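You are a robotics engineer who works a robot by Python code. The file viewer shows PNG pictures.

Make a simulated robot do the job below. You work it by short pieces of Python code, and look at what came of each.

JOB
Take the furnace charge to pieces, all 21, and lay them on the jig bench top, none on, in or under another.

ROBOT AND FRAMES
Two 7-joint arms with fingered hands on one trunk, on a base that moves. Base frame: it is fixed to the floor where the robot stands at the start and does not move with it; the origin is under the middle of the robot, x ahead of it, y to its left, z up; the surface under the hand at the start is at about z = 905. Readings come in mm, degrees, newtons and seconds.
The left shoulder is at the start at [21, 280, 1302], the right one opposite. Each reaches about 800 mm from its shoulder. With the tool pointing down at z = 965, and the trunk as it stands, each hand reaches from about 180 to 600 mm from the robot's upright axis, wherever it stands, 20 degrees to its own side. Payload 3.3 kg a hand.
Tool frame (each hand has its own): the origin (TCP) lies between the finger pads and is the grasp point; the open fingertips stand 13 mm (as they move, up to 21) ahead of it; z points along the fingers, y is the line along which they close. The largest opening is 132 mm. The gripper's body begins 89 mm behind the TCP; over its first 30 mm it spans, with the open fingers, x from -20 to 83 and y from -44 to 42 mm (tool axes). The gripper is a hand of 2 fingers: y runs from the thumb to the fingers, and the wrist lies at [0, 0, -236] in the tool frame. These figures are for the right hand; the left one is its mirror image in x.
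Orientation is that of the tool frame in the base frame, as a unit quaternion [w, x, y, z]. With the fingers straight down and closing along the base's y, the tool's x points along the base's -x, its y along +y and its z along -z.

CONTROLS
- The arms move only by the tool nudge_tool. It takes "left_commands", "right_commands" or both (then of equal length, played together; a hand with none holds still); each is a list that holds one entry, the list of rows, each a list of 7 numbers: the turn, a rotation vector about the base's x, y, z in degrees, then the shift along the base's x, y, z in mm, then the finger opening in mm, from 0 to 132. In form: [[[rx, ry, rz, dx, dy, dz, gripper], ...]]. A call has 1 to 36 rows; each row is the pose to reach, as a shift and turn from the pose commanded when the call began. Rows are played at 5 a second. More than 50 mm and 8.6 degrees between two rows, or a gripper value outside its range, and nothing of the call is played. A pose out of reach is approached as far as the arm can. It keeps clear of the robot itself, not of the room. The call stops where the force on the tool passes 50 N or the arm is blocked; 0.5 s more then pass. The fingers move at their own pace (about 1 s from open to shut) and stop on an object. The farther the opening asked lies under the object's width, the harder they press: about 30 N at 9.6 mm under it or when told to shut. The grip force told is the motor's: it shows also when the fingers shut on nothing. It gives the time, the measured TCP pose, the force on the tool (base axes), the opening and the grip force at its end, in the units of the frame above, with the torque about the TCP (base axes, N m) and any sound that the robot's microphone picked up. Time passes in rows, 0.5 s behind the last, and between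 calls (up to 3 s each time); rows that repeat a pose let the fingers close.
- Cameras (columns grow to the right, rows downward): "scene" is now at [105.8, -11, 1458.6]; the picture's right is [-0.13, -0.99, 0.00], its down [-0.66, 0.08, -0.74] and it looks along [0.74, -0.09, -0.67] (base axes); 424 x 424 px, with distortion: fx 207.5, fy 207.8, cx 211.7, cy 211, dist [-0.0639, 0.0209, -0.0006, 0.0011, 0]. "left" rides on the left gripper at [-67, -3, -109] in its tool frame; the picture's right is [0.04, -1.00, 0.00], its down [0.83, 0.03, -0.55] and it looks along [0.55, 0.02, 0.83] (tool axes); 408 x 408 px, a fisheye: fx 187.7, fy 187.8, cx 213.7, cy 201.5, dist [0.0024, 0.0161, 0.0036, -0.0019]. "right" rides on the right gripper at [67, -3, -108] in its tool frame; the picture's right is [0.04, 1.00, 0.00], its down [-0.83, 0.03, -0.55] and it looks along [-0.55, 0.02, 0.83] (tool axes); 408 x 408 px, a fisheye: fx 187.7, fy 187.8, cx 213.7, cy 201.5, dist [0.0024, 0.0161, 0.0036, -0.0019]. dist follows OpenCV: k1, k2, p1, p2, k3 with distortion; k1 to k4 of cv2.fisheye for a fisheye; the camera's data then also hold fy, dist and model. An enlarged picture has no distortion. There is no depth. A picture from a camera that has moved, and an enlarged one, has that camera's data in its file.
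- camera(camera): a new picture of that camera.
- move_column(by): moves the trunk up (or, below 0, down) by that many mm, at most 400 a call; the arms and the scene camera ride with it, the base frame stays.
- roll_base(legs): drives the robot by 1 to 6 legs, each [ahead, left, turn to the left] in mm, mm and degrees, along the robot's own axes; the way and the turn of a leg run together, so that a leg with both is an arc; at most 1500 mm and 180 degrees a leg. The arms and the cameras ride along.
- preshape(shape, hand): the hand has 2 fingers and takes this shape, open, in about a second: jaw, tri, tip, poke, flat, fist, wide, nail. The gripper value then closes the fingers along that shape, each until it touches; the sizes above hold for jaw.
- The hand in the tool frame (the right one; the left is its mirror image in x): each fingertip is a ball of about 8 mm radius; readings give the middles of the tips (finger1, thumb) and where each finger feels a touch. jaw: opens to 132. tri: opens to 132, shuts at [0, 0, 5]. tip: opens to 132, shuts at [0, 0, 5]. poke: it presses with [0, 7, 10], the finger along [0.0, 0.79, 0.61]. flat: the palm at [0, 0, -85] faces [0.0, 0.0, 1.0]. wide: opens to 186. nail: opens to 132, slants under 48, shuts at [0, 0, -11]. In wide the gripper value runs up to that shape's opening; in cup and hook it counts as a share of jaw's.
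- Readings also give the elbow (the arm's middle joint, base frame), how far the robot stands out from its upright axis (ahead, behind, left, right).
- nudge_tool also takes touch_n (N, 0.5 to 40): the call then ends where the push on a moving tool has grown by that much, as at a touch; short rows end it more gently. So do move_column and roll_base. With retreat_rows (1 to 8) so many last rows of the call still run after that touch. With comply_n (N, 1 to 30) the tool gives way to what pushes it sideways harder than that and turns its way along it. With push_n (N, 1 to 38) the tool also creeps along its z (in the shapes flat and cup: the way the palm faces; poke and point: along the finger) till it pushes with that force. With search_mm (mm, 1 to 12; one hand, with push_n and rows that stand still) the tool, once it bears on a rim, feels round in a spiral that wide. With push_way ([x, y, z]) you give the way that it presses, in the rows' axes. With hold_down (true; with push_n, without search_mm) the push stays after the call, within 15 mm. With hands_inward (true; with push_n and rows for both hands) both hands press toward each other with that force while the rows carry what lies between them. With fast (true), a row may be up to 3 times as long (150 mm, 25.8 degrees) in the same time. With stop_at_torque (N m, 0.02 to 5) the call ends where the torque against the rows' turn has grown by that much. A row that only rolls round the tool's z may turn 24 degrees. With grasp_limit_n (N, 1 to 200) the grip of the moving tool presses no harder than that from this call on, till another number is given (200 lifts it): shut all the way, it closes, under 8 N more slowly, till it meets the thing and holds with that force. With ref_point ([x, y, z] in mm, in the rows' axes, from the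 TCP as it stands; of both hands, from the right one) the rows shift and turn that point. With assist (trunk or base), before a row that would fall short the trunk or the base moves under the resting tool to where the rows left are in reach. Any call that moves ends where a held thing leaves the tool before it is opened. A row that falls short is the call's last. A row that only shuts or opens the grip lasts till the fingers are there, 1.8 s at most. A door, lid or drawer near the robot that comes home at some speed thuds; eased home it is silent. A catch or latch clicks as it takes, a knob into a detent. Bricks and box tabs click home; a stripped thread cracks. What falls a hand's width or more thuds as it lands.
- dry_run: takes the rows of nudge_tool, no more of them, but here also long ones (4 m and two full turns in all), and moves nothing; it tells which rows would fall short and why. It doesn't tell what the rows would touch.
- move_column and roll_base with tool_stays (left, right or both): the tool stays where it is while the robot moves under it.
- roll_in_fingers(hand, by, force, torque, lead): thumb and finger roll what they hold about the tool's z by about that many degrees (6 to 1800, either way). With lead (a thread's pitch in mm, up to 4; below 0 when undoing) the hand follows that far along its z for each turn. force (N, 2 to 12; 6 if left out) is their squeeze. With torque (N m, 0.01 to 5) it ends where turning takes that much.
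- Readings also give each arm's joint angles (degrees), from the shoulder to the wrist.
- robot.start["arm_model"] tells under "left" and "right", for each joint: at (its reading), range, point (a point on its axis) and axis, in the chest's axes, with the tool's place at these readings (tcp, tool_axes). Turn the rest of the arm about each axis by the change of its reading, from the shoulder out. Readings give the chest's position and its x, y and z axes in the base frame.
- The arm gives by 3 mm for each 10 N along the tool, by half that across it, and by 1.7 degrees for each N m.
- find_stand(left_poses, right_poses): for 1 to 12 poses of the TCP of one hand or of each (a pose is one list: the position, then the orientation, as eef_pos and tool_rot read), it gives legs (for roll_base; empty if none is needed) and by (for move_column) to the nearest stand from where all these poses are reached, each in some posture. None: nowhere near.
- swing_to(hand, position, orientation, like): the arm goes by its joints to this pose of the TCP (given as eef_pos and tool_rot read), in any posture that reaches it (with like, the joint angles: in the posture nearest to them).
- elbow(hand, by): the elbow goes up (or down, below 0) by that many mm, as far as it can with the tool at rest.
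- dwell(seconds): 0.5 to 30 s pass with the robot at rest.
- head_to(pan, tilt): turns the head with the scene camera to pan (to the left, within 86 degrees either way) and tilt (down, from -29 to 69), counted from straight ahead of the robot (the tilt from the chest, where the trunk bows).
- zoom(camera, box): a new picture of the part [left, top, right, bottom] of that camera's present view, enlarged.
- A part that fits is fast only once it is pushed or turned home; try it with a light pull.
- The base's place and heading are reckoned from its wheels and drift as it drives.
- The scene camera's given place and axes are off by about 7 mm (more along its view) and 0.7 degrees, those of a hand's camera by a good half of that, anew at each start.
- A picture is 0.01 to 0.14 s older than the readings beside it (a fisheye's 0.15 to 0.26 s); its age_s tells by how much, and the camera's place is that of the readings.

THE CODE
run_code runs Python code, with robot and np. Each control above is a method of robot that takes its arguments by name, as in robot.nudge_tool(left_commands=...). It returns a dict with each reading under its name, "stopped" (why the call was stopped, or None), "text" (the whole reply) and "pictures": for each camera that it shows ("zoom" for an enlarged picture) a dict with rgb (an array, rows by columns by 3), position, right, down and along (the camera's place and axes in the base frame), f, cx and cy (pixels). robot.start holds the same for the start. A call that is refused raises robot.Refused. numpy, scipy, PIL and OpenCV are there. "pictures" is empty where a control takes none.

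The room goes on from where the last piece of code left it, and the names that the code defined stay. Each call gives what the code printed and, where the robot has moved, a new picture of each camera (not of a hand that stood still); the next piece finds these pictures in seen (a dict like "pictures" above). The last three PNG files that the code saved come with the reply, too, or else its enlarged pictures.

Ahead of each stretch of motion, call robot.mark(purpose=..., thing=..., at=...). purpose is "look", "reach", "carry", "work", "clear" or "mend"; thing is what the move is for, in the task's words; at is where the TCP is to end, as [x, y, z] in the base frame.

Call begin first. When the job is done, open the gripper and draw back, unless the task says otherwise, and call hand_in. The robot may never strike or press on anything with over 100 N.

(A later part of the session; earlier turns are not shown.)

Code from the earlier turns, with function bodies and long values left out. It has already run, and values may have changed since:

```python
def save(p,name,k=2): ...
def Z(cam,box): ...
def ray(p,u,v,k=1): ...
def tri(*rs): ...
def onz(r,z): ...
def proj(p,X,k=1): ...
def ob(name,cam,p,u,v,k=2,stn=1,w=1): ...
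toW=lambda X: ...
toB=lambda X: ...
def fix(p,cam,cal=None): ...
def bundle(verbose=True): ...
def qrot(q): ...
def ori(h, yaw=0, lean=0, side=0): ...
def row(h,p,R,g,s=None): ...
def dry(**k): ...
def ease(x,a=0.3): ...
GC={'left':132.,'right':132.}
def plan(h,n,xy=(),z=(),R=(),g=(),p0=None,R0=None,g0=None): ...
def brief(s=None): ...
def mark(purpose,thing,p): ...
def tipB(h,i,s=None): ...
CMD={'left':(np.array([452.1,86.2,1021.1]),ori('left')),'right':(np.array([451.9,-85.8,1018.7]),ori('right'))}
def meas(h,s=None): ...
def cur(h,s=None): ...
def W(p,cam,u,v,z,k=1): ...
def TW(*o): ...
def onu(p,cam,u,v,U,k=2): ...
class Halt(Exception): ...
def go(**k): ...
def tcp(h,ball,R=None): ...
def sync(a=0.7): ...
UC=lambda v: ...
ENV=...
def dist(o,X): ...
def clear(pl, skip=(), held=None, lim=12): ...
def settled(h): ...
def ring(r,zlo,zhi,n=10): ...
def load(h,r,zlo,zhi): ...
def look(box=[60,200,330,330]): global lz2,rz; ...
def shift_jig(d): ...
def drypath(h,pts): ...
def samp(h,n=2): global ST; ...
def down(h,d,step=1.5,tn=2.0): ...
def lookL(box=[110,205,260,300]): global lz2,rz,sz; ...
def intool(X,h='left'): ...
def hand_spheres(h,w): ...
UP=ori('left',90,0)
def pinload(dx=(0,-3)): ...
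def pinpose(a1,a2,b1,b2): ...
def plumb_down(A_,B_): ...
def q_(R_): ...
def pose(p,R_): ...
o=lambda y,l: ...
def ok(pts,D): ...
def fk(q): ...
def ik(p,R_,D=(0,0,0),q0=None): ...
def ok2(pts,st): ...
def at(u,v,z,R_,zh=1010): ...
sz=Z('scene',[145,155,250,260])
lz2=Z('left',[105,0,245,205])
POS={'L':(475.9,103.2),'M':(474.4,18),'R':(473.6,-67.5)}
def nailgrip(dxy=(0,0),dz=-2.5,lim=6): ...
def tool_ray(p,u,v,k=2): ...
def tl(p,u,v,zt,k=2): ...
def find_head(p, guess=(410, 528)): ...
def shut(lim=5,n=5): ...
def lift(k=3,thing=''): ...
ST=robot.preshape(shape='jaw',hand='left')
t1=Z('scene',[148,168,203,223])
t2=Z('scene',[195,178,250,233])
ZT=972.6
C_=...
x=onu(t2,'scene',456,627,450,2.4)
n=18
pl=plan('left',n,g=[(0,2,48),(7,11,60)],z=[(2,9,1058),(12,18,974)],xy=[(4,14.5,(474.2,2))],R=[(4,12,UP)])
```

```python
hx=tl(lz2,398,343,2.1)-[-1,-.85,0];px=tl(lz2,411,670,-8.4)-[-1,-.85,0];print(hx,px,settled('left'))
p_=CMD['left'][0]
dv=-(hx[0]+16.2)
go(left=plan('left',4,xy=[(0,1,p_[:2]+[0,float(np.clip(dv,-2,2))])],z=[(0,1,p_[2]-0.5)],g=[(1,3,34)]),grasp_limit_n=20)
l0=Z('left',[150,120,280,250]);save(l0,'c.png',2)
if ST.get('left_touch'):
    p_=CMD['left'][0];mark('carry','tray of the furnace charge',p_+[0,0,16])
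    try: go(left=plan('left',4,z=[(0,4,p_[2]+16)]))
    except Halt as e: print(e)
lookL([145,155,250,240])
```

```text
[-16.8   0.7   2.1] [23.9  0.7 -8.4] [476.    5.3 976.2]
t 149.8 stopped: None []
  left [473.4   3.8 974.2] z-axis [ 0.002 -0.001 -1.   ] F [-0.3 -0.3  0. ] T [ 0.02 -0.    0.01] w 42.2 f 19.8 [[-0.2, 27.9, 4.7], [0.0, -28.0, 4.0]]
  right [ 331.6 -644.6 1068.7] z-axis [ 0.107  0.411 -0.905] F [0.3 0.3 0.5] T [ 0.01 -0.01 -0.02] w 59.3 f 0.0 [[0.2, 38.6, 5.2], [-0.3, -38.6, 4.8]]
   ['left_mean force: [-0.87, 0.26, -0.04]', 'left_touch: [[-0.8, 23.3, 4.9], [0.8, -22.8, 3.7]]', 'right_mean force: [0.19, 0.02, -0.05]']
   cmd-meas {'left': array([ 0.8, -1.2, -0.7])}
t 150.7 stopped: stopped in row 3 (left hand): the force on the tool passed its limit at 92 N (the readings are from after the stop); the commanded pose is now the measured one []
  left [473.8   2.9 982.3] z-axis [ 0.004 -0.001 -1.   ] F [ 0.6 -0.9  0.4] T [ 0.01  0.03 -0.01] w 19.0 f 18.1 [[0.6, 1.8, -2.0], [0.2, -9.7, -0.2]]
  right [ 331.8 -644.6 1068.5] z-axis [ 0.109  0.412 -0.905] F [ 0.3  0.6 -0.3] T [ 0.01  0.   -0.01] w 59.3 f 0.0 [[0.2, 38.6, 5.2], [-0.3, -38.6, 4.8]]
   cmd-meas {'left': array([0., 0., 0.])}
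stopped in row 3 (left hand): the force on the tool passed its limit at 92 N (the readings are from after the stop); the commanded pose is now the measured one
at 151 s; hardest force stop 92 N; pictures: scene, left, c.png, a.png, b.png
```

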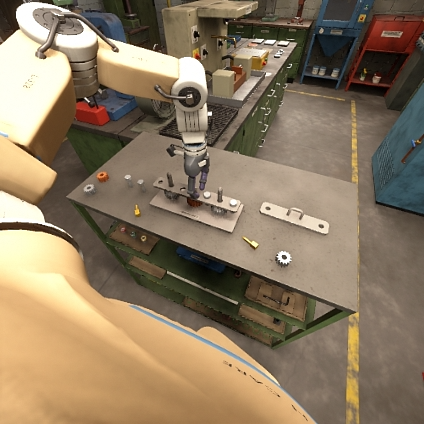

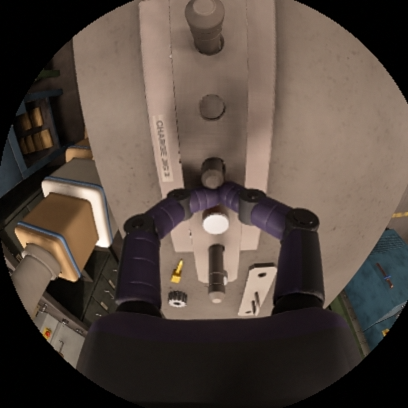

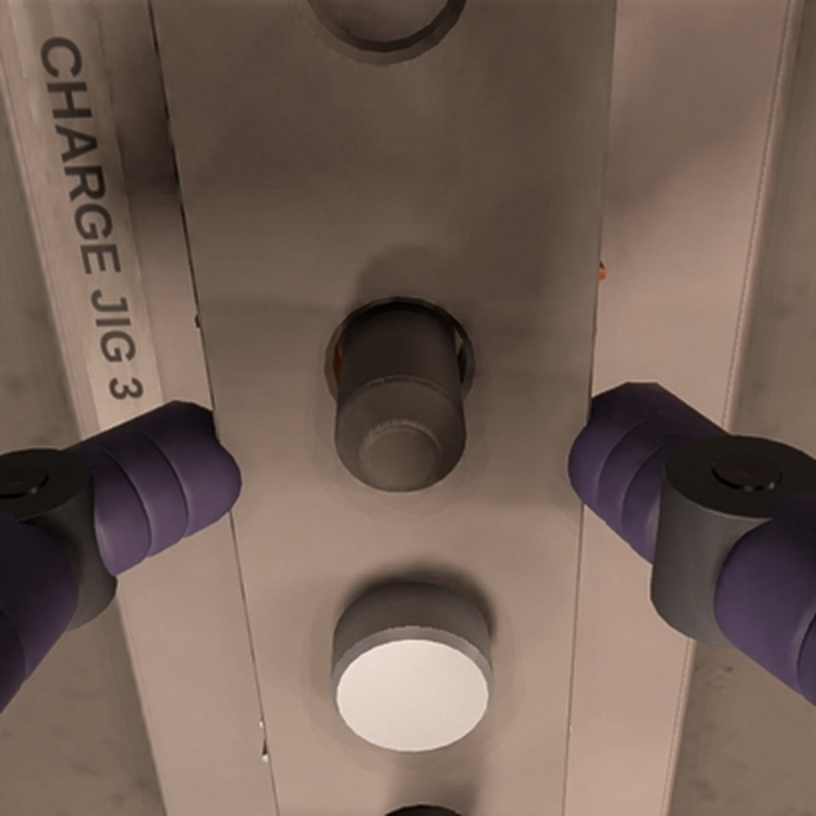

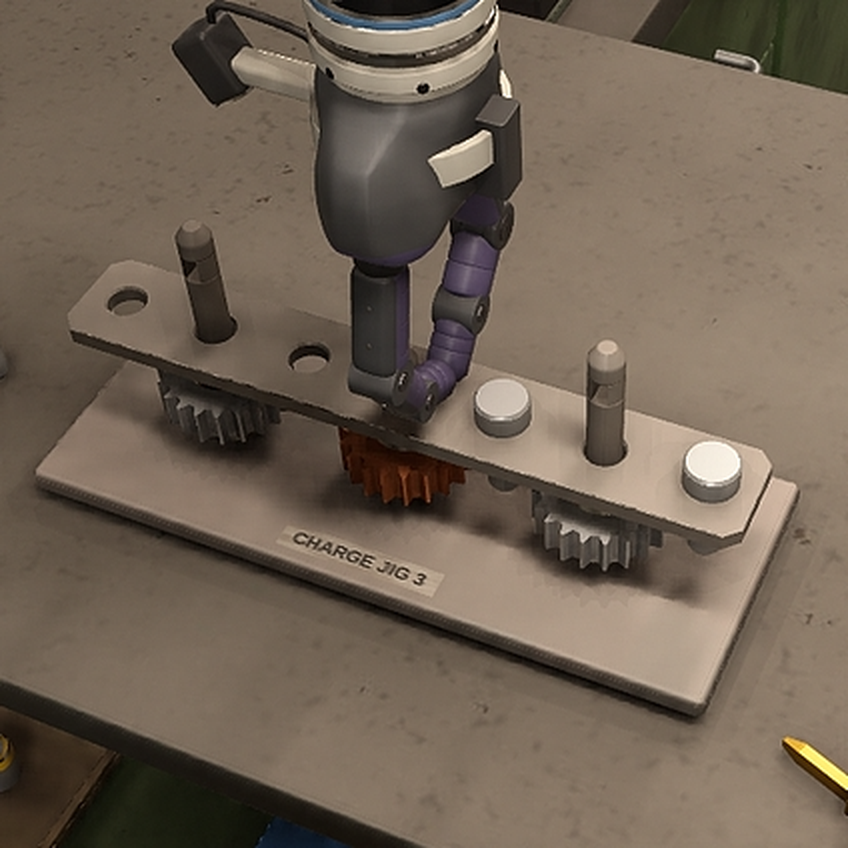

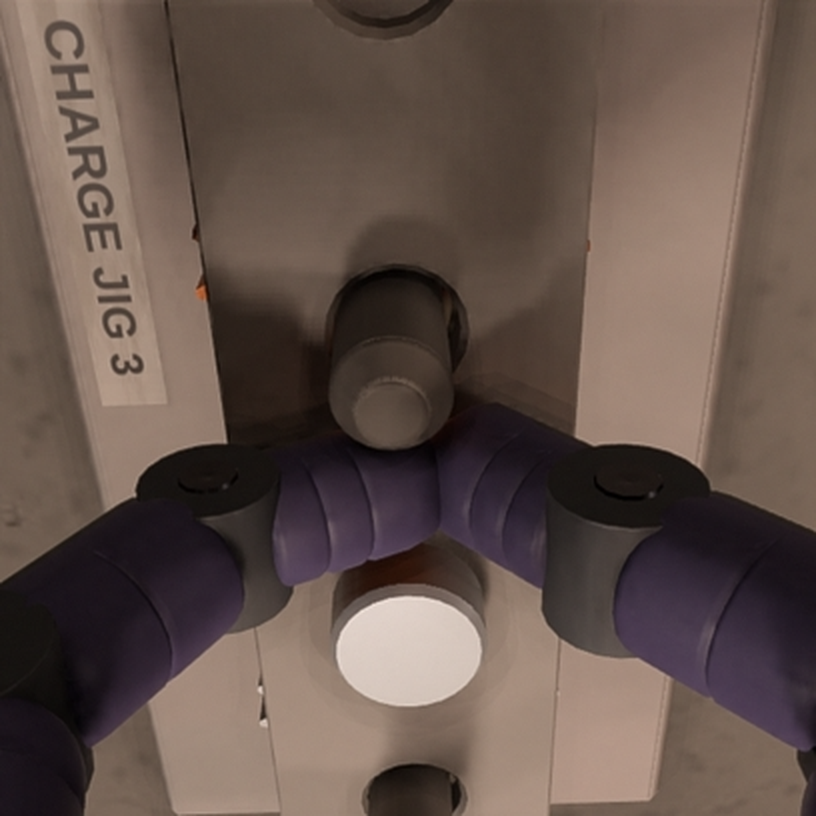

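```python
print(ST['text'])
for zt in (0,1,2,3,4):
    A1,A2=tl(l0,166,50,zt),tl(l0,268,740,zt);B1,B2=tl(l0,611,50,zt),tl(l0,566,740,zt)
    print(zt,A1,A2,B1,B2,(A1[1]+A2[1]-B1[1]-B2[1])/2)
# far fingertip in the scene picture before closing, against the tray's top (972.6)
sz_=Z('scene',[170,165,230,225])
print('far ball',onu(sz_,'scene',482,308,474.2+39.4))
print('now: tray corners',W(sz,'scene',72,331,ZT,2),W(sz,'scene',724,538,ZT,2),'posts',W(sz,'scene',192,228,1027,2),W(sz,'scene',606,348,1027,2))
```

```text
time: 150.7
left_eef_pos: [614.6, 78.0, 982.3]
left_tool_rot: [0.001, -0.596, 0.803, -0.002]
left_wrist_force: [0.3, -1.0, 0.4]
left_ft_torque: [0.02, 0.03, -0.01]
left_grip_width: 19.0
left_finger_force: 18.1
left_shape: jaw
left_fingertips: [[0.6, 1.8, -2.0], [0.2, -9.7, -0.2]]
left_joint angles: [108.4, 43.4, -124.7, 92.3, -66.9, 11.8, -27.9]
left_elbow: [518.8, 249.4, 1357.8]
right_eef_pos: [291.5, -500.8, 1068.5]
right_tool_rot: [0.191, -0.479, 0.851, 0.106]
right_wrist_force: [0.5, 0.5, -0.3]
right_ft_torque: [0.01, 0.0, -0.01]
right_grip_width: 59.3
right_finger_force: 0.0
right_shape: jaw
right_fingertips: [[0.2, 38.6, 5.2], [-0.3, -38.6, 4.8]]
right_joint angles: [114.9, 46.4, -122.3, 85.6, -58.6, 36.8, -44.9]
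right_elbow: [15.0, -545.6, 1379.7]
left joints allow a turn about the tool's z of: [150.0, -200.0]
trunk travel left (down, up): [-585.0, 176.0]
robot x, y, heading: [69.1, -17.9, -31.3]
stands out: [513.0, 289.0, 539.0, 549.0]
chest position: [72.8, -23.1, 1302.5]
chest axes: [[0.8539, -0.5204, -0.0103], [0.5204, 0.8539, 0.0001], [0.0087, -0.0055, 0.9999]]
head pan, tilt: [37.9, 50.1]
stops so far: 1, the hardest at 92 N
stopped in row 3 (left hand): the force on the tool passed its limit at 92 N (the readings are from after the stop); the commanded pose is now the measured one
0 [-50.3  21.1   0. ] [43.1 21.3  0. ] [-48.6 -22.1   0. ] [ 44.8 -22.1   0. ] 43.33294233813485
1 [-50.2  21.4   1. ] [44.1 21.5  1. ] [-48.4 -22.3   1. ] [ 45.8 -22.3   1. ] 43.72373476707706
2 [-50.   21.6   2. ] [45.1 21.7  2. ] [-48.3 -22.4   2. ] [ 46.8 -22.5   2. ] 44.11452719601927
3 [-49.8  21.8   3. ] [46.1 22.   3. ] [-48.1 -22.6   3. ] [ 47.8 -22.7   3. ] 44.50531962496149
4 [-49.7  22.    4. ] [47.1 22.2  4. ] [-47.9 -22.8   4. ] [ 48.8 -22.8   4. ] 44.8961120539037
far ball [513.6   3.  969.7]
now: tray corners [453.2 157.5 972.6] [ 450.2 -123.6  972.6] posts [ 474.8  102.2 1027. ] [ 473.2  -68.1 1027. ]
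at 151 s; pictures: 595_zoom.png
```

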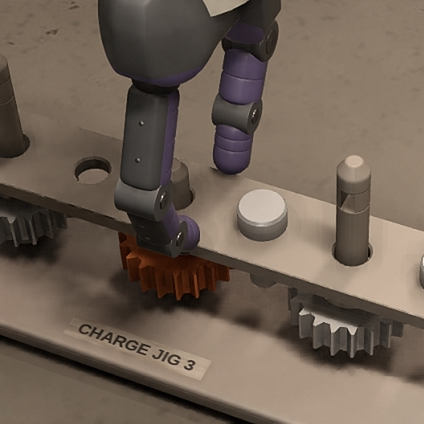

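```python
print(CMD,GC)
print(ST.keys())
lookL([145,155,250,240])
```

```text
{'left': (array([473.8,   2.9, 982.3]), Rotation.from_matrix(array([[-0., -1.,  0.],
                            [-1.,  0., -0.],
                            [ 0., -0., -1.]]))), 'right': (array([ 332.7, -645.7, 1067.2]), Rotation.from_matrix(array([[-0.2, -1. ,  0.1],
                            [-0.9,  0.3,  0.4],
                            [-0.4, -0. , -0.9]])))} {'left': 34, 'right': 60.0}
dict_keys(['stopped', 'text', 'time', 'left_eef_pos', 'left_tool_rot', 'left_wrist_force', 'left_ft_torque', 'left_grip_width', 'left_finger_force', 'left_shape', 'left_fingertips', 'left_joint angles', 'left_elbow', 'right_eef_pos', 'right_tool_rot', 'right_wrist_force', 'right_ft_torque', 'right_grip_width', 'right_finger_force', 'right_shape', 'right_fingertips', 'right_joint angles', 'right_elbow', "left joints allow a turn about the tool's z of", 'trunk travel left (down, up)', 'robot x, y, heading', 'stands out', 'chest position', 'chest axes', 'head pan, tilt', 'stops so far', 'stopped in row 3 (left hand)', 'pictures'])
at 151 s; pictures: a.png, b.png
```

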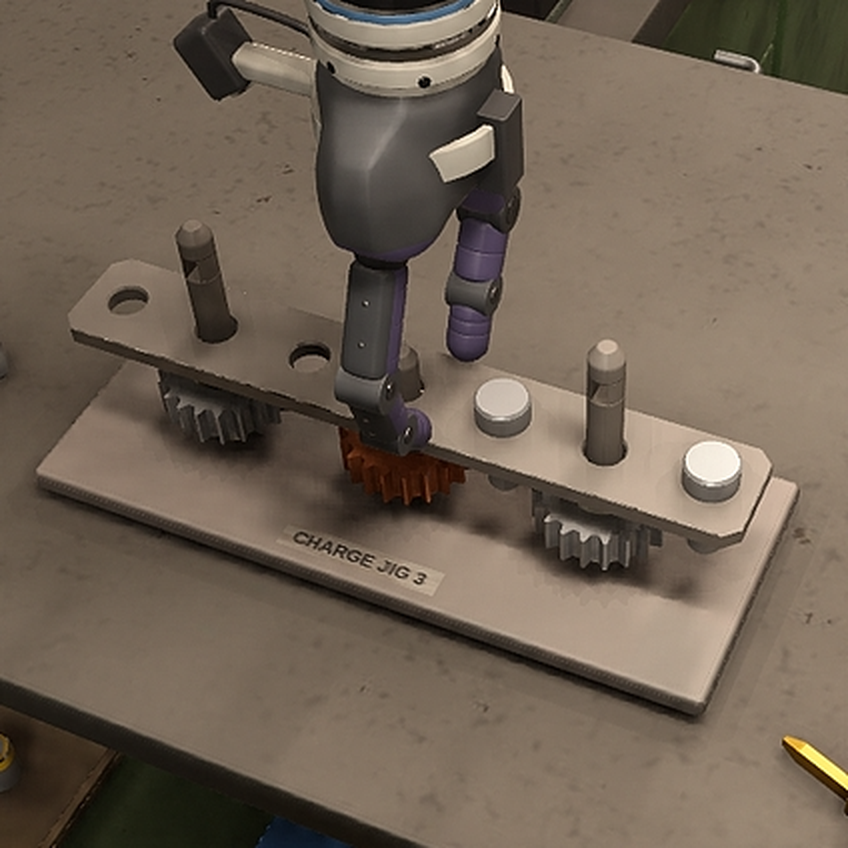

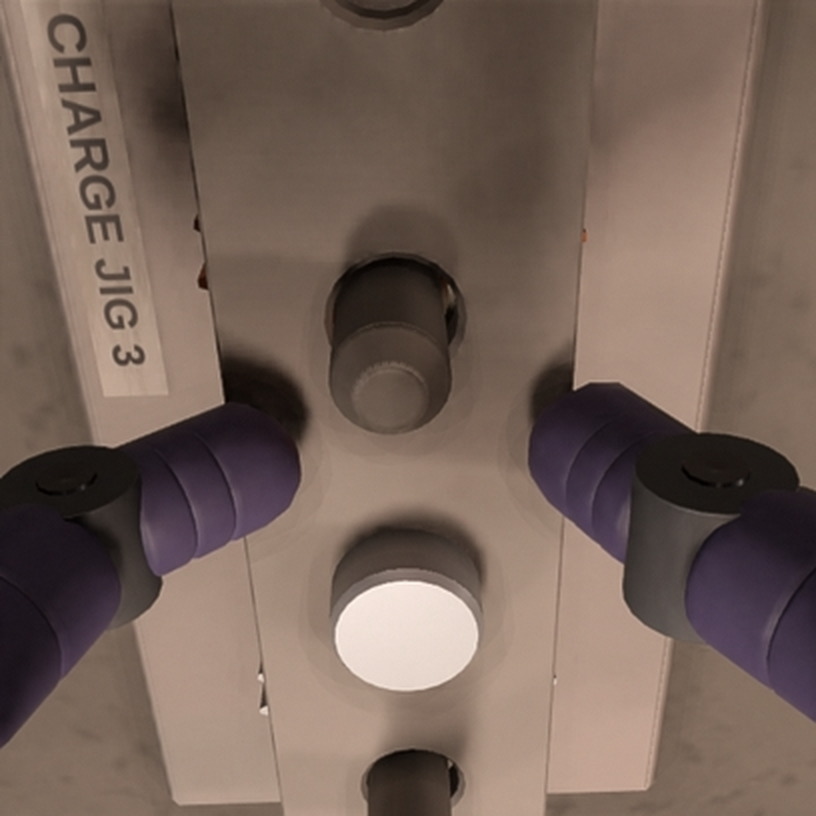

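```python
print(ST['text'])
# P3 head top centre
print('P3 top',TW((sz,'scene',502,399,2),(lz2,'left',406,635,2)))
print('mid post top',TW((sz,'scene',404,349,2),(lz2,'left',388,393,2)))
for nm,(a,b) in dict(tl=(72,313),bl=(74,336),tr=(722,523),br=(720,543)).items(): print(nm,onu(sz,'scene',a,b,451.5,2))
for z in (966,969,972.6):
    print(z,[W(lz2,'left',a,b,z,2).round(1) for a,b in [(200,250),(583,250),(265,680),(553,680)]])
s2=Z('scene',[150,182,185,217]);save(s2,'a.png',2)
s3=Z('scene',[205,195,245,235]);save(s3,'b.png',2)
```

```text
time: 150.7
left_eef_pos: [614.6, 78.0, 982.3]
left_tool_rot: [0.001, -0.596, 0.803, -0.002]
left_wrist_force: [0.3, -1.0, 0.4]
left_ft_torque: [0.02, 0.03, -0.01]
left_grip_width: 19.0
left_finger_force: 18.1
left_shape: jaw
left_fingertips: [[0.6, 1.8, -2.0], [0.2, -9.7, -0.2]]
left_joint angles: [108.4, 43.4, -124.7, 92.3, -66.9, 11.8, -27.9]
left_elbow: [518.8, 249.4, 1357.8]
right_eef_pos: [291.5, -500.8, 1068.5]
right_tool_rot: [0.191, -0.479, 0.851, 0.106]
right_wrist_force: [0.5, 0.5, -0.3]
right_ft_torque: [0.01, 0.0, -0.01]
right_grip_width: 59.3
right_finger_force: 0.0
right_shape: jaw
right_fingertips: [[0.2, 38.6, 5.2], [-0.3, -38.6, 4.8]]
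right_joint angles: [114.9, 46.4, -122.3, 85.6, -58.6, 36.8, -44.9]
right_elbow: [15.0, -545.6, 1379.7]
left joints allow a turn about the tool's z of: [150.0, -200.0]
trunk travel left (down, up): [-585.0, 176.0]
robot x, y, heading: [69.1, -17.9, -31.3]
stands out: [513.0, 289.0, 539.0, 549.0]
chest position: [72.8, -23.1, 1302.5]
chest axes: [[0.8539, -0.5204, -0.0103], [0.5204, 0.8539, 0.0001], [0.0087, -0.0055, 0.9999]]
head pan, tilt: [37.9, 50.1]
stops so far: 1, the hardest at 92 N
stopped in row 3 (left hand): the force on the tool passed its limit at 92 N (the readings are from after the stop); the commanded pose is now the measured one
P3 top (array([474.7, -24.5, 981.9]), array([0.8, 0.8]))
mid post top (array([475. ,  17.5, 992.2]), array([1.9, 1.9]))
tl [451.5 152.9 985.6]
bl [451.5 155.8 971.8]
tr [ 451.5 -122.1  978.7]
br [ 451.5 -122.   967.3]
966 [array([450.2,  26.8, 966. ]), array([498.4,  24.8, 966. ]), array([450.3, -45.7, 966. ]), array([497.5, -47.8, 966. ])]
969 [array([450.8,  27.8, 969. ]), array([497.9,  25.8, 969. ]), array([451. , -42.9, 969. ]), array([497., -45., 969.])]
972.6 [array([451.5,  29.1, 972.6]), array([497.3,  27.1, 972.6]), array([451.7, -39.7, 972.6]), array([496.4, -41.7, 972.6])]
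at 151 s; pictures: a.png, b.png
```

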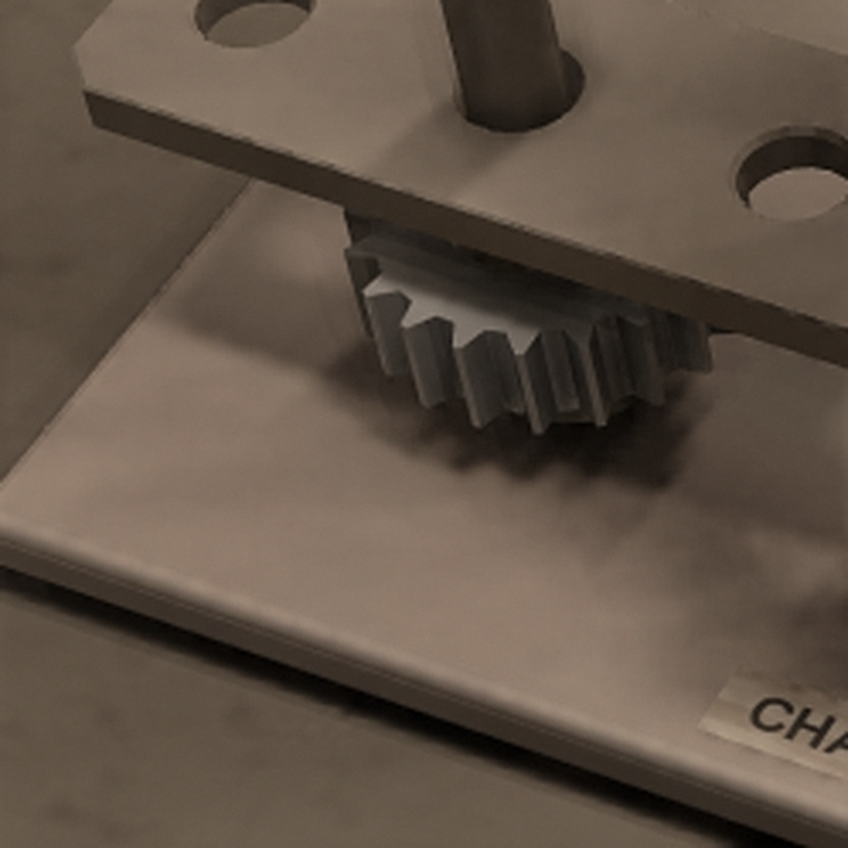

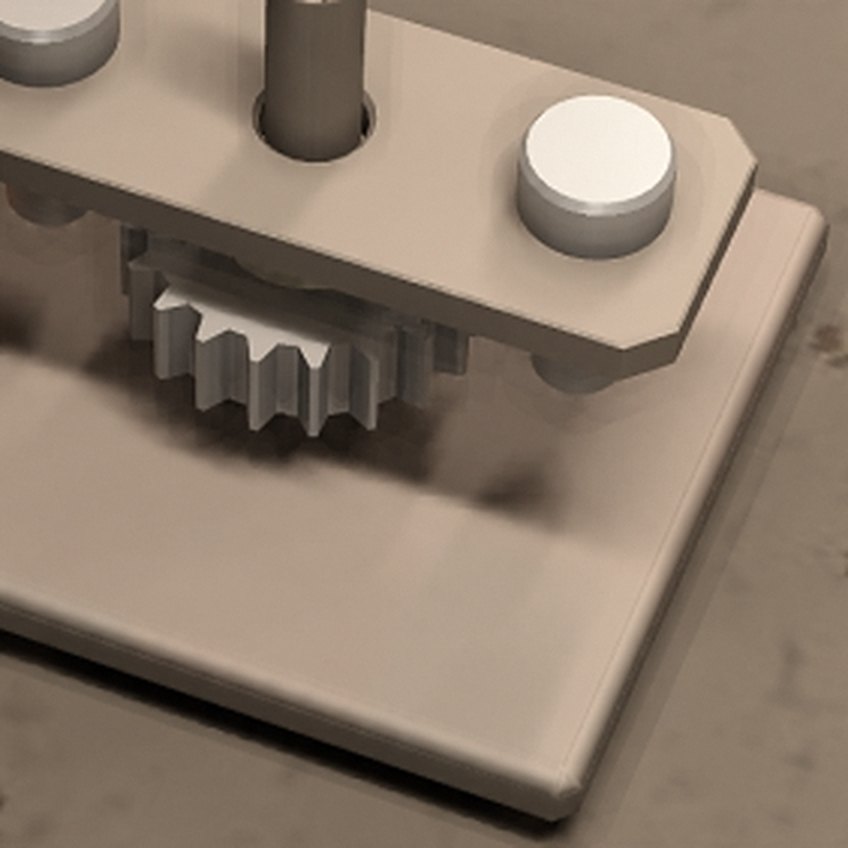

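```python
for U in (450,451.5,453):
  print(U,[onu(s2,'scene',a,b,U,2).round(1) for a,b in [(85,91),(94,125)]],[onu(s3,'scene',a,b,U,2).round(1) for a,b in [(623,351),(622,378)]])
print('P4 top',W(s3,'scene',597,148,982,2), W(s3,'scene',597,148,983,2))
print('gear R tooth top/bot',onu(s3,'scene',315,366,446,2),onu(s3,'scene',315,434,446,2))
print(ENV.keys())
print(robot.start['arm_model'].keys())
```

```text
450 [array([450. , 154.4, 977.2]), array([450. , 154.8, 970.7])] [array([ 450. , -123.1,  972.5]), array([ 450. , -123.3,  966.7])]
451.5 [array([451.5, 155.9, 975.3]), array([451.5, 156.3, 968.8])] [array([ 451.5, -122.7,  970.6]), array([ 451.5, -122.9,  964.8])]
453 [array([453. , 157.4, 973.5]), array([453. , 157.8, 966.9])] [array([ 453. , -122.3,  968.7]), array([ 453. , -122.5,  962.9])]
P4 top [ 475.6 -109.7  982. ] [ 474.7 -110.   983. ]
gear R tooth top/bot [446.  -79.5 953.5] [446.  -79.6 937.8]
dict_keys(['bench', 'base', 'postL', 'postR', 'postM', 'tray', 'wL', 'wR', 'UGL', 'GL', 'SL', 'sL', 'UGM', 'GM', 'SM', 'sM', 'UGR', 'GR', 'SR', 'sR', 'P1', 'P2', 'P3', 'P4', 'plate', 'handle'])
dict_keys(['left', 'right'])
at 151 s; pictures: none, as the robot has not moved
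```

```python
mark('mend','tray',[474.2,0.5,967.7])
rows=[(np.array([474,1.8,988.5]),UP,40),(np.array([474.2,0.5,989]),UP,62),(np.array([474.2,0.5,986]),UP,62)]
s=go(left=rows,grasp_limit_n=12)
print(s['left_fingertips'])
lookL([145,155,250,240])
```

```text
t 152.3 stopped: None []
  left [473.   -1.2 986.1] z-axis [ 0.004 -0.001 -1.   ] F [-0.4 -0.4  0.5] T [0.   0.   0.04] w 61.6 f 0.0 [[-0.2, 39.2, 5.9], [-0.5, -39.2, 4.0]]
  right [ 331.6 -644.7 1068.8] z-axis [ 0.109  0.412 -0.905] F [ 0.3  0.2 -0.1] T [0.   0.02 0.03] w 59.3 f 0.1 [[0.2, 38.6, 5.2], [-0.3, -38.6, 4.8]]
   cmd-meas {'left': array([ 1.2,  1.7, -0.1])}
[[-0.2, 39.2, 5.9], [-0.5, -39.2, 4.0]]
at 152 s; pictures: scene, left, a.png, b.png
```

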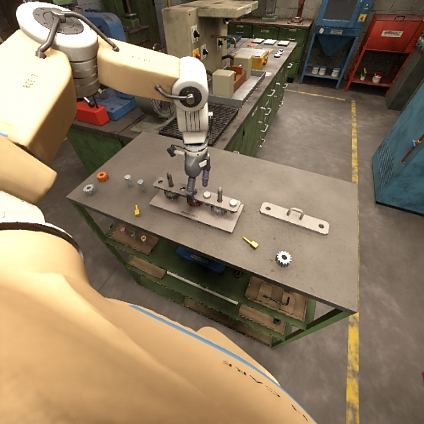

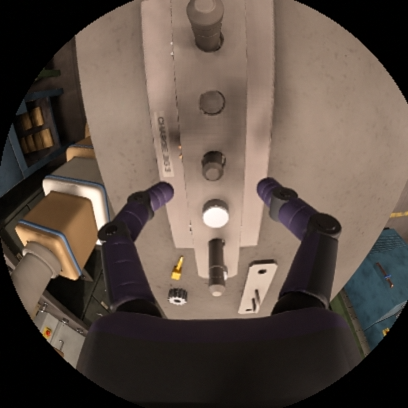

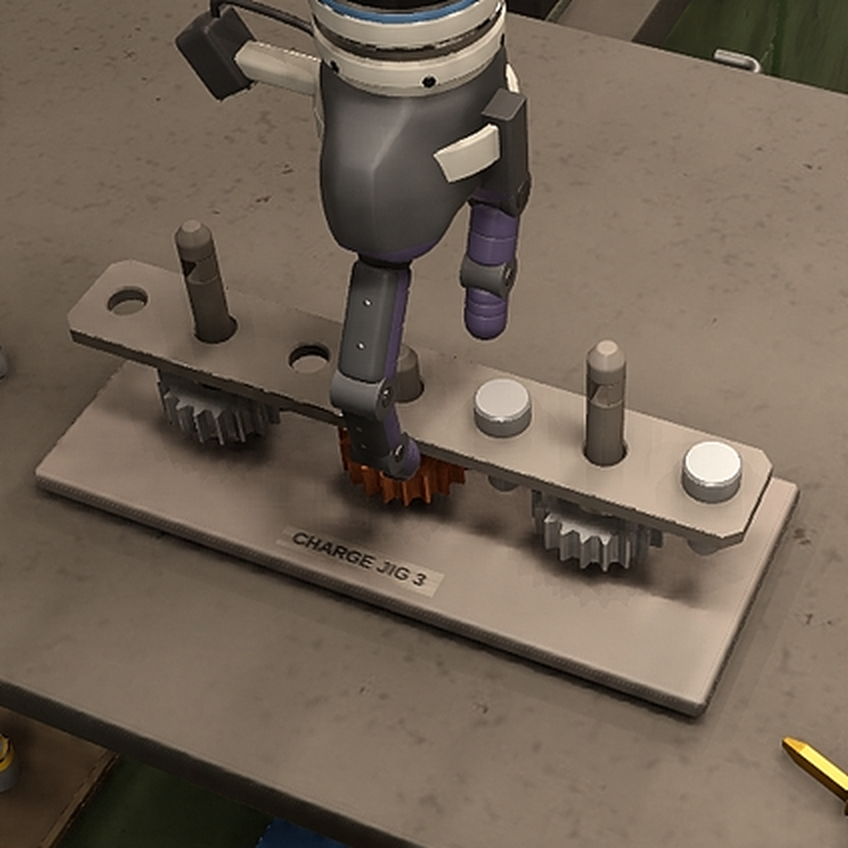

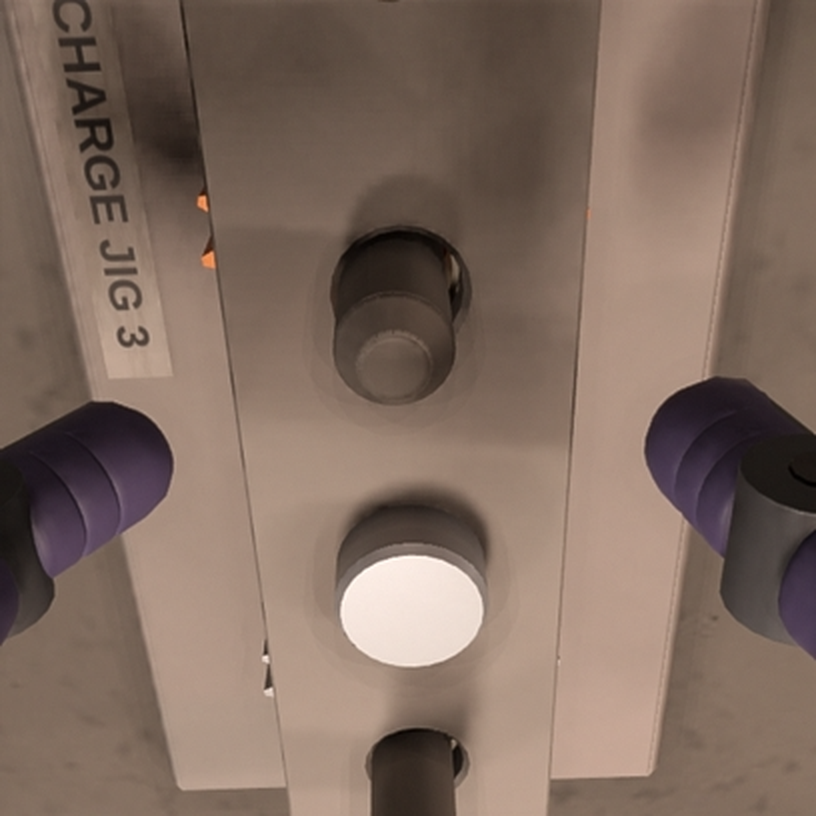

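```python
off=np.array([-1,-.85,0])
for zt in (13,14.6,16):
    a=tl(lz2,238,430,zt)-off;b=tl(lz2,571,430,zt)-off
    print(zt,a,b,'w',abs(a[1]-b[1]),'mid y',(a[1]+b[1])/2,'hole',tl(lz2,400,290,zt)-off)
print('P3 top',tl(lz2,412,610,4.1)-off, tl(lz2,341,610,4.1)-tl(lz2,484,610,4.1))
print('tips',tl(lz2,173,460,5),tl(lz2,645,445,5))
print(settled('left'))
```

```text
13 [-0.2 22.7 13. ] [  1.5 -21.5  13. ] w 44.276810270709724 mid y 0.5914362418572985 hole [-18.9   0.4  13. ]
14.6 [ 0.6 23.  14.6] [  2.4 -21.8  14.6] w 44.84865626863911 mid y 0.6184796154336034 hole [-18.3   0.4  14.6]
16 [ 1.4 23.3 16. ] [  3.2 -22.   16. ] w 45.34902151682732 mid y 0.6421425673128667 hole [-17.8   0.5  16. ]
P3 top [24.   0.4  4.1] [-0.8 19.8 -0. ]
tips [-1.6 29.1  5. ] [ -1.4 -30.5   5. ]
[473.7   0.6 985.9]
at 152 s; pictures: none, as the robot has not moved
```

```python
mark('reach','tray',[473.6,1.6,967.2])
p=np.array([473.6,1.6,967.2])
rows=[(np.array([473.8,1.2,979]),UP,60),(np.array([473.6,1.6,971]),UP,58),(p,UP,56),(p,UP,49),(p,UP,36),(p,UP,36),(p,UP,36)]
s=go(left=rows,grasp_limit_n=10)
print(s['text'])
lookL([145,155,250,240])
```

```text
t 155.1 stopped: None []
  left [473.9   0.2 964.7] z-axis [ 0.004 -0.008 -1.   ] F [-0.1  0.5  0.2] T [ 0.02 -0.02  0.01] w 29.1 f 1.2 [[0.0, 21.1, 5.2], [0.2, -24.2, 4.8]]
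  right [ 331.7 -644.1 1069. ] z-axis [ 0.107  0.411 -0.905] F [-1.3  1.  -0.3] T [-0.02  0.    0.  ] w 59.3 f 0.0 [[0.2, 38.6, 5.2], [-0.3, -38.6, 4.8]]
   ['left_mean force: [0.46, 0.53, 0.15]', 'left_touch: [[-2.4, 21.8, 4.2], [-0.1, -22.8, 0.2]]', 'right_mean force: [-0.03, -0.01, -0.06]']
   cmd-meas {'left': array([-0.3,  1.4,  2.5])}
time: 155.1
left_eef_pos: [613.9, 75.4, 964.7]
left_tool_rot: [-0.002, -0.595, 0.803, -0.004]
left_wrist_force: [0.0, 0.5, 0.2]
left_mean force: [0.46, 0.53, 0.15]
left_ft_torque: [0.01, -0.02, 0.01]
left_grip_width: 29.1
left_finger_force: 1.2
left_shape: jaw
left_fingertips: [[0.0, 21.1, 5.2], [0.2, -24.2, 4.8]]
left_touch: [[-2.4, 21.8, 4.2], [-0.1, -22.8, 0.2]]
left_joint angles: [105.7, 43.3, -124.6, 91.7, -65.0, 10.3, -28.2]
left_elbow: [519.2, 247.5, 1348.3]
right_eef_pos: [291.6, -500.3, 1069.0]
right_tool_rot: [0.19, -0.479, 0.85, 0.106]
right_wrist_force: [-1.0, 1.3, -0.3]
right_mean force: [-0.03, -0.01, -0.06]
right_ft_torque: [-0.02, 0.01, 0.0]
right_grip_width: 59.3
right_finger_force: 0.0
right_shape: jaw
right_fingertips: [[0.2, 38.6, 5.2], [-0.3, -38.6, 4.8]]
right_joint angles: [115.0, 46.5, -122.3, 85.8, -58.6, 36.7, -44.9]
right_elbow: [13.7, -544.6, 1380.3]
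left joints allow a turn about the tool's z of: [150.0, -200.0]
trunk travel left (down, up): [-585.0, 176.0]
robot x, y, heading: [69.0, -17.9, -31.3]
stands out: [512.0, 289.0, 539.0, 549.0]
chest position: [73.5, -22.7, 1302.5]
chest axes: [[0.8539, -0.5204, -0.0106], [0.5204, 0.8539, -0.0005], [0.0093, -0.0051, 0.9999]]
head pan, tilt: [37.9, 50.1]
stops so far: 1, the hardest at 92 N
at 155 s; pictures: scene, left, a.png, b.png
```

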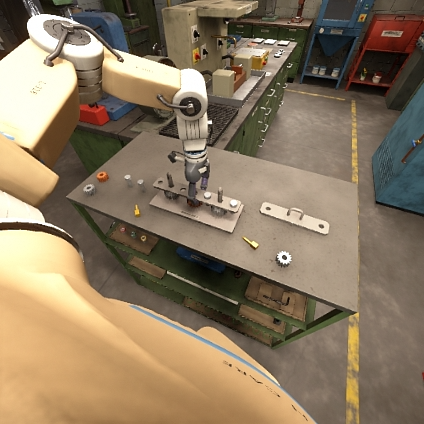

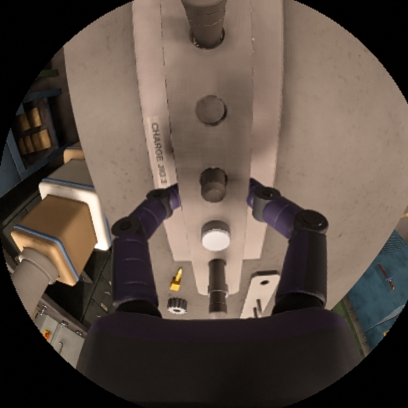

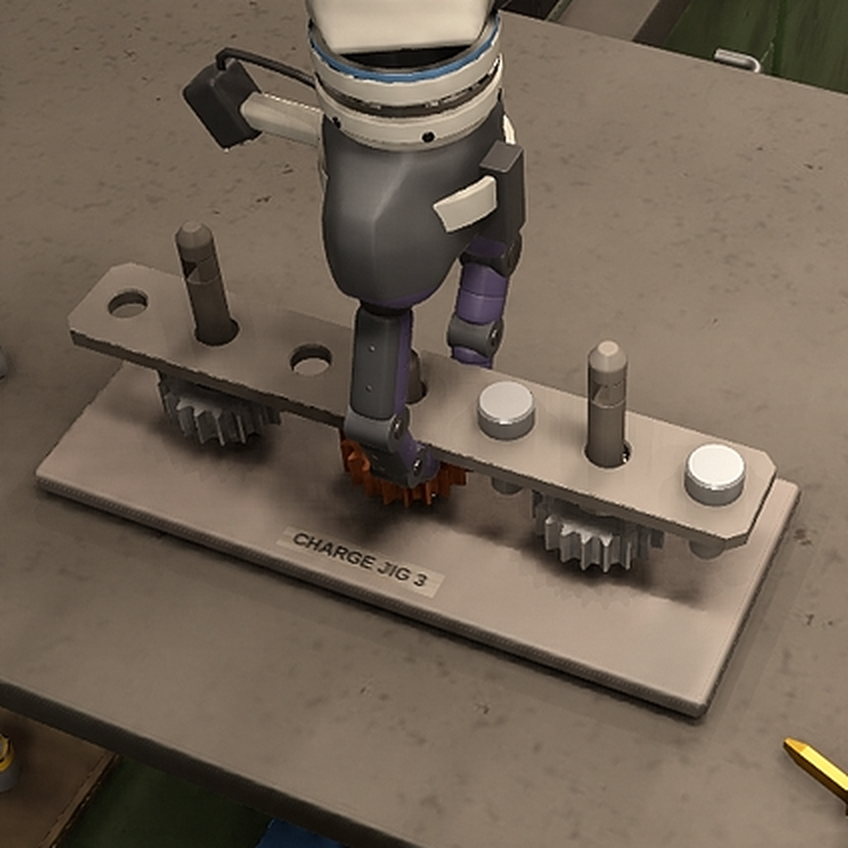

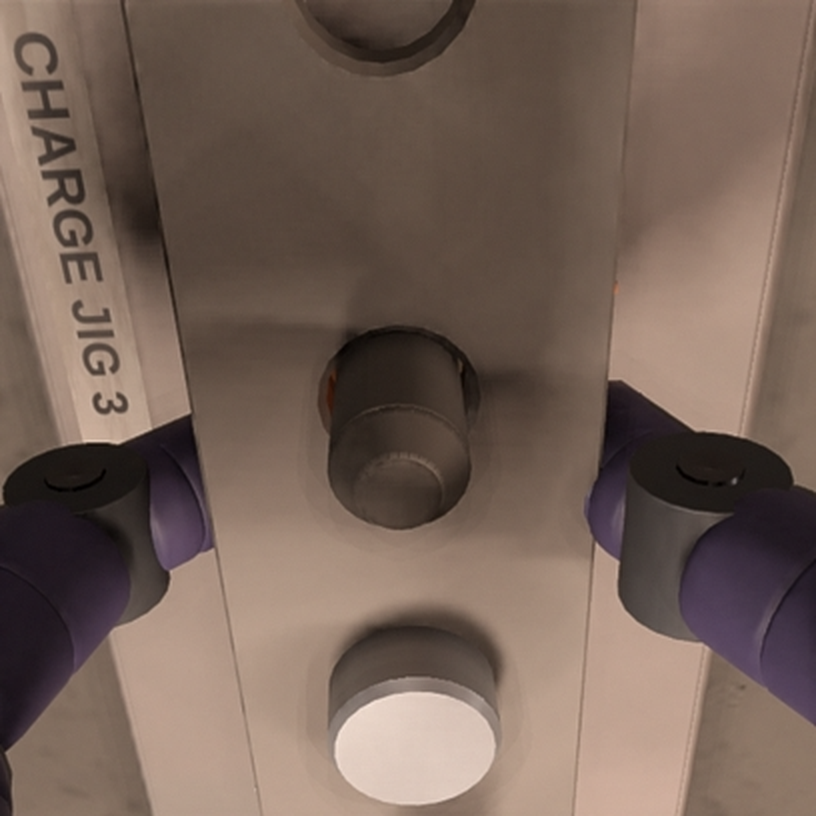

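```python
s=robot.dwell(seconds=0.5)
print({k:s[k] for k in s if k.startswith('left_')})
print(settled('left'))
lz3=lz2
for zt in (-9,-6.8,-4,-2):
    a=tl(lz3,192,400,zt)-off;b=tl(lz3,607,400,zt)-off
    print(zt,a,b,'w',abs(a[1]-b[1]),'mid y',(a[1]+b[1])/2,'hole',tl(lz3,400,395,zt)-off)
s2=Z('scene',[178,192,210,224]);save(s2,'a.png',2)
lz2=Z('left',[150,120,280,250]);save(lz2,'b.png',2)
```

```text
{'left_eef_pos': [613.7, 74.9, 964.9], 'left_tool_rot': [-0.001, -0.595, 0.803, -0.002], 'left_wrist_force': [0.7, 0.8, 0.3], 'left_mean force': [0.64, 0.75, -0.08], 'left_ft_torque': [0.02, 0.06, 0.03], 'left_grip_width': 33.4, 'left_finger_force': 1.0, 'left_shape': 'jaw', 'left_fingertips': [[-0.2, 25.7, 6.3], [-0.4, -25.5, 4.9]], 'left_touch': [[-2.0, 24.2, 6.8], [-0.4, -22.1, 0.1]], 'left_joint angles': [105.7, 43.1, -124.6, 91.6, -65.2, 10.4, -28.0], 'left_elbow': [517.3, 248.2, 1349.5]}
[474.5   1.7 967. ]
-9 [-16.   22.9  -9. ] [-14.2 -21.7  -9. ] w 44.58473116659958 mid y 0.6187118748028961 hole [-15.7   0.5  -9. ]
-6.8 [-14.9  23.4  -6.8] [-13.1 -22.1  -6.8] w 45.54745017666711 mid y 0.6645129473550551 hole [-14.6   0.6  -6.8]
-4 [-13.5  24.1  -4. ] [-11.6 -22.7  -4. ] w 46.77272891675304 mid y 0.7228052215123437 hole [-13.2   0.6  -4. ]
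-2 [-12.5  24.6  -2. ] [-10.6 -23.1  -2. ] w 47.647928016814426 mid y 0.7644425601961196 hole [-12.2   0.7  -2. ]
at 157 s; pictures: scene, left, a.png, b.png
```

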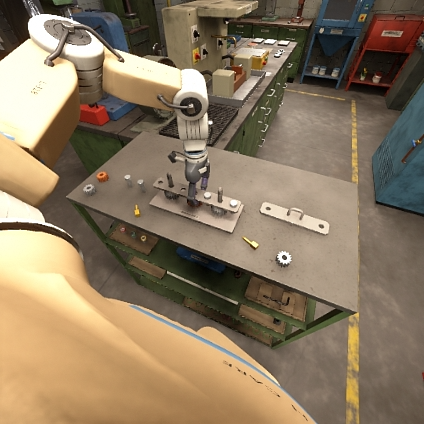

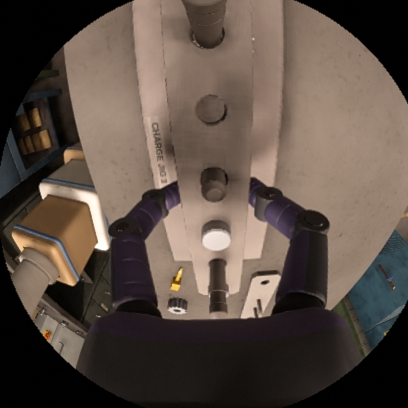

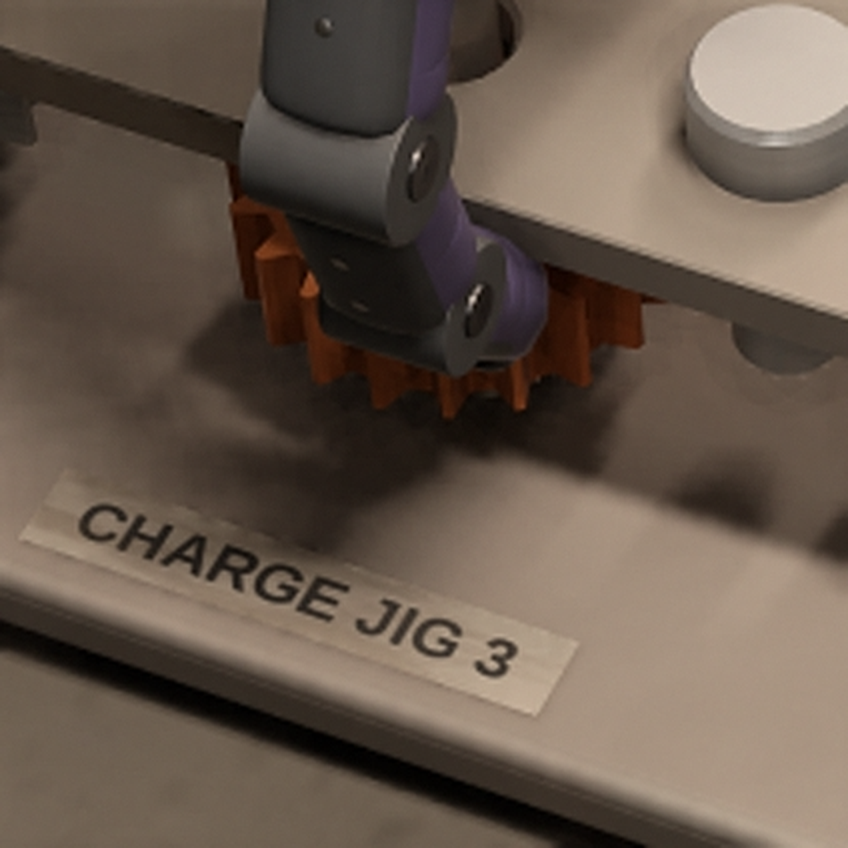

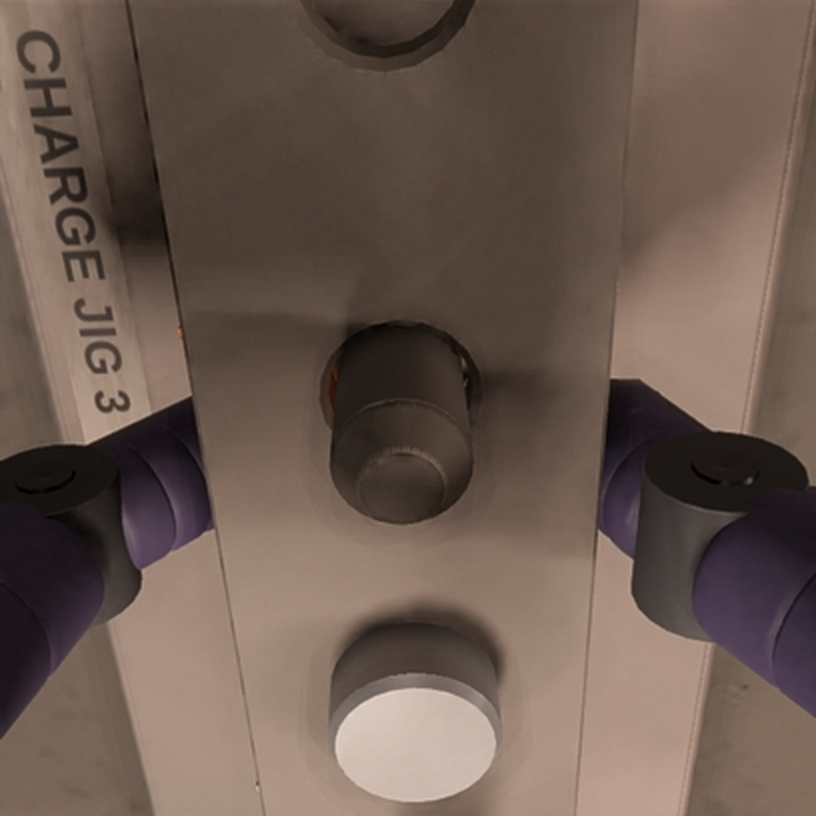

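```python
mark('reach','tray',[473.8,-0.4,971])
p0=CMD['left'][0].copy(); p=p0+[0.2,-2,3.8]
rows=[(p0,UP,48),(p,UP,48),(p,UP,46),(p,UP,32),(p,UP,32),(p,UP,32)]
s=go(left=rows,grasp_limit_n=12)
print(settled('left'))
lookL([145,155,250,240])
```

```text
t 158.8 stopped: None []
  left [472.7   0.2 969. ] z-axis [ 0.002 -0.001 -1.   ] F [-0.6 -0.2 -0.1] T [ 0.03 -0.03 -0.02] w 42.4 f 11.7 [[-0.1, 27.9, 5.1], [0.7, -29.0, 4.4]]
  right [ 331.7 -644.6 1068.7] z-axis [ 0.109  0.412 -0.905] F [0.5 0.3 0.4] T [0.   0.02 0.  ] w 59.3 f 0.0 [[0.2, 38.6, 5.2], [-0.3, -38.6, 4.8]]
   ['left_mean force: [-0.02, -0.07, 0.06]', 'left_touch: [[0.0, 23.4, 3.6], [-0.1, -22.8, 3.5]]', 'right_mean force: [0.04, -0.04, 0.03]']
   cmd-meas {'left': array([ 1.1, -0.6,  2. ])}
[474.6  -0.1 970.5]
at 159 s; pictures: scene, left, a.png, b.png
```

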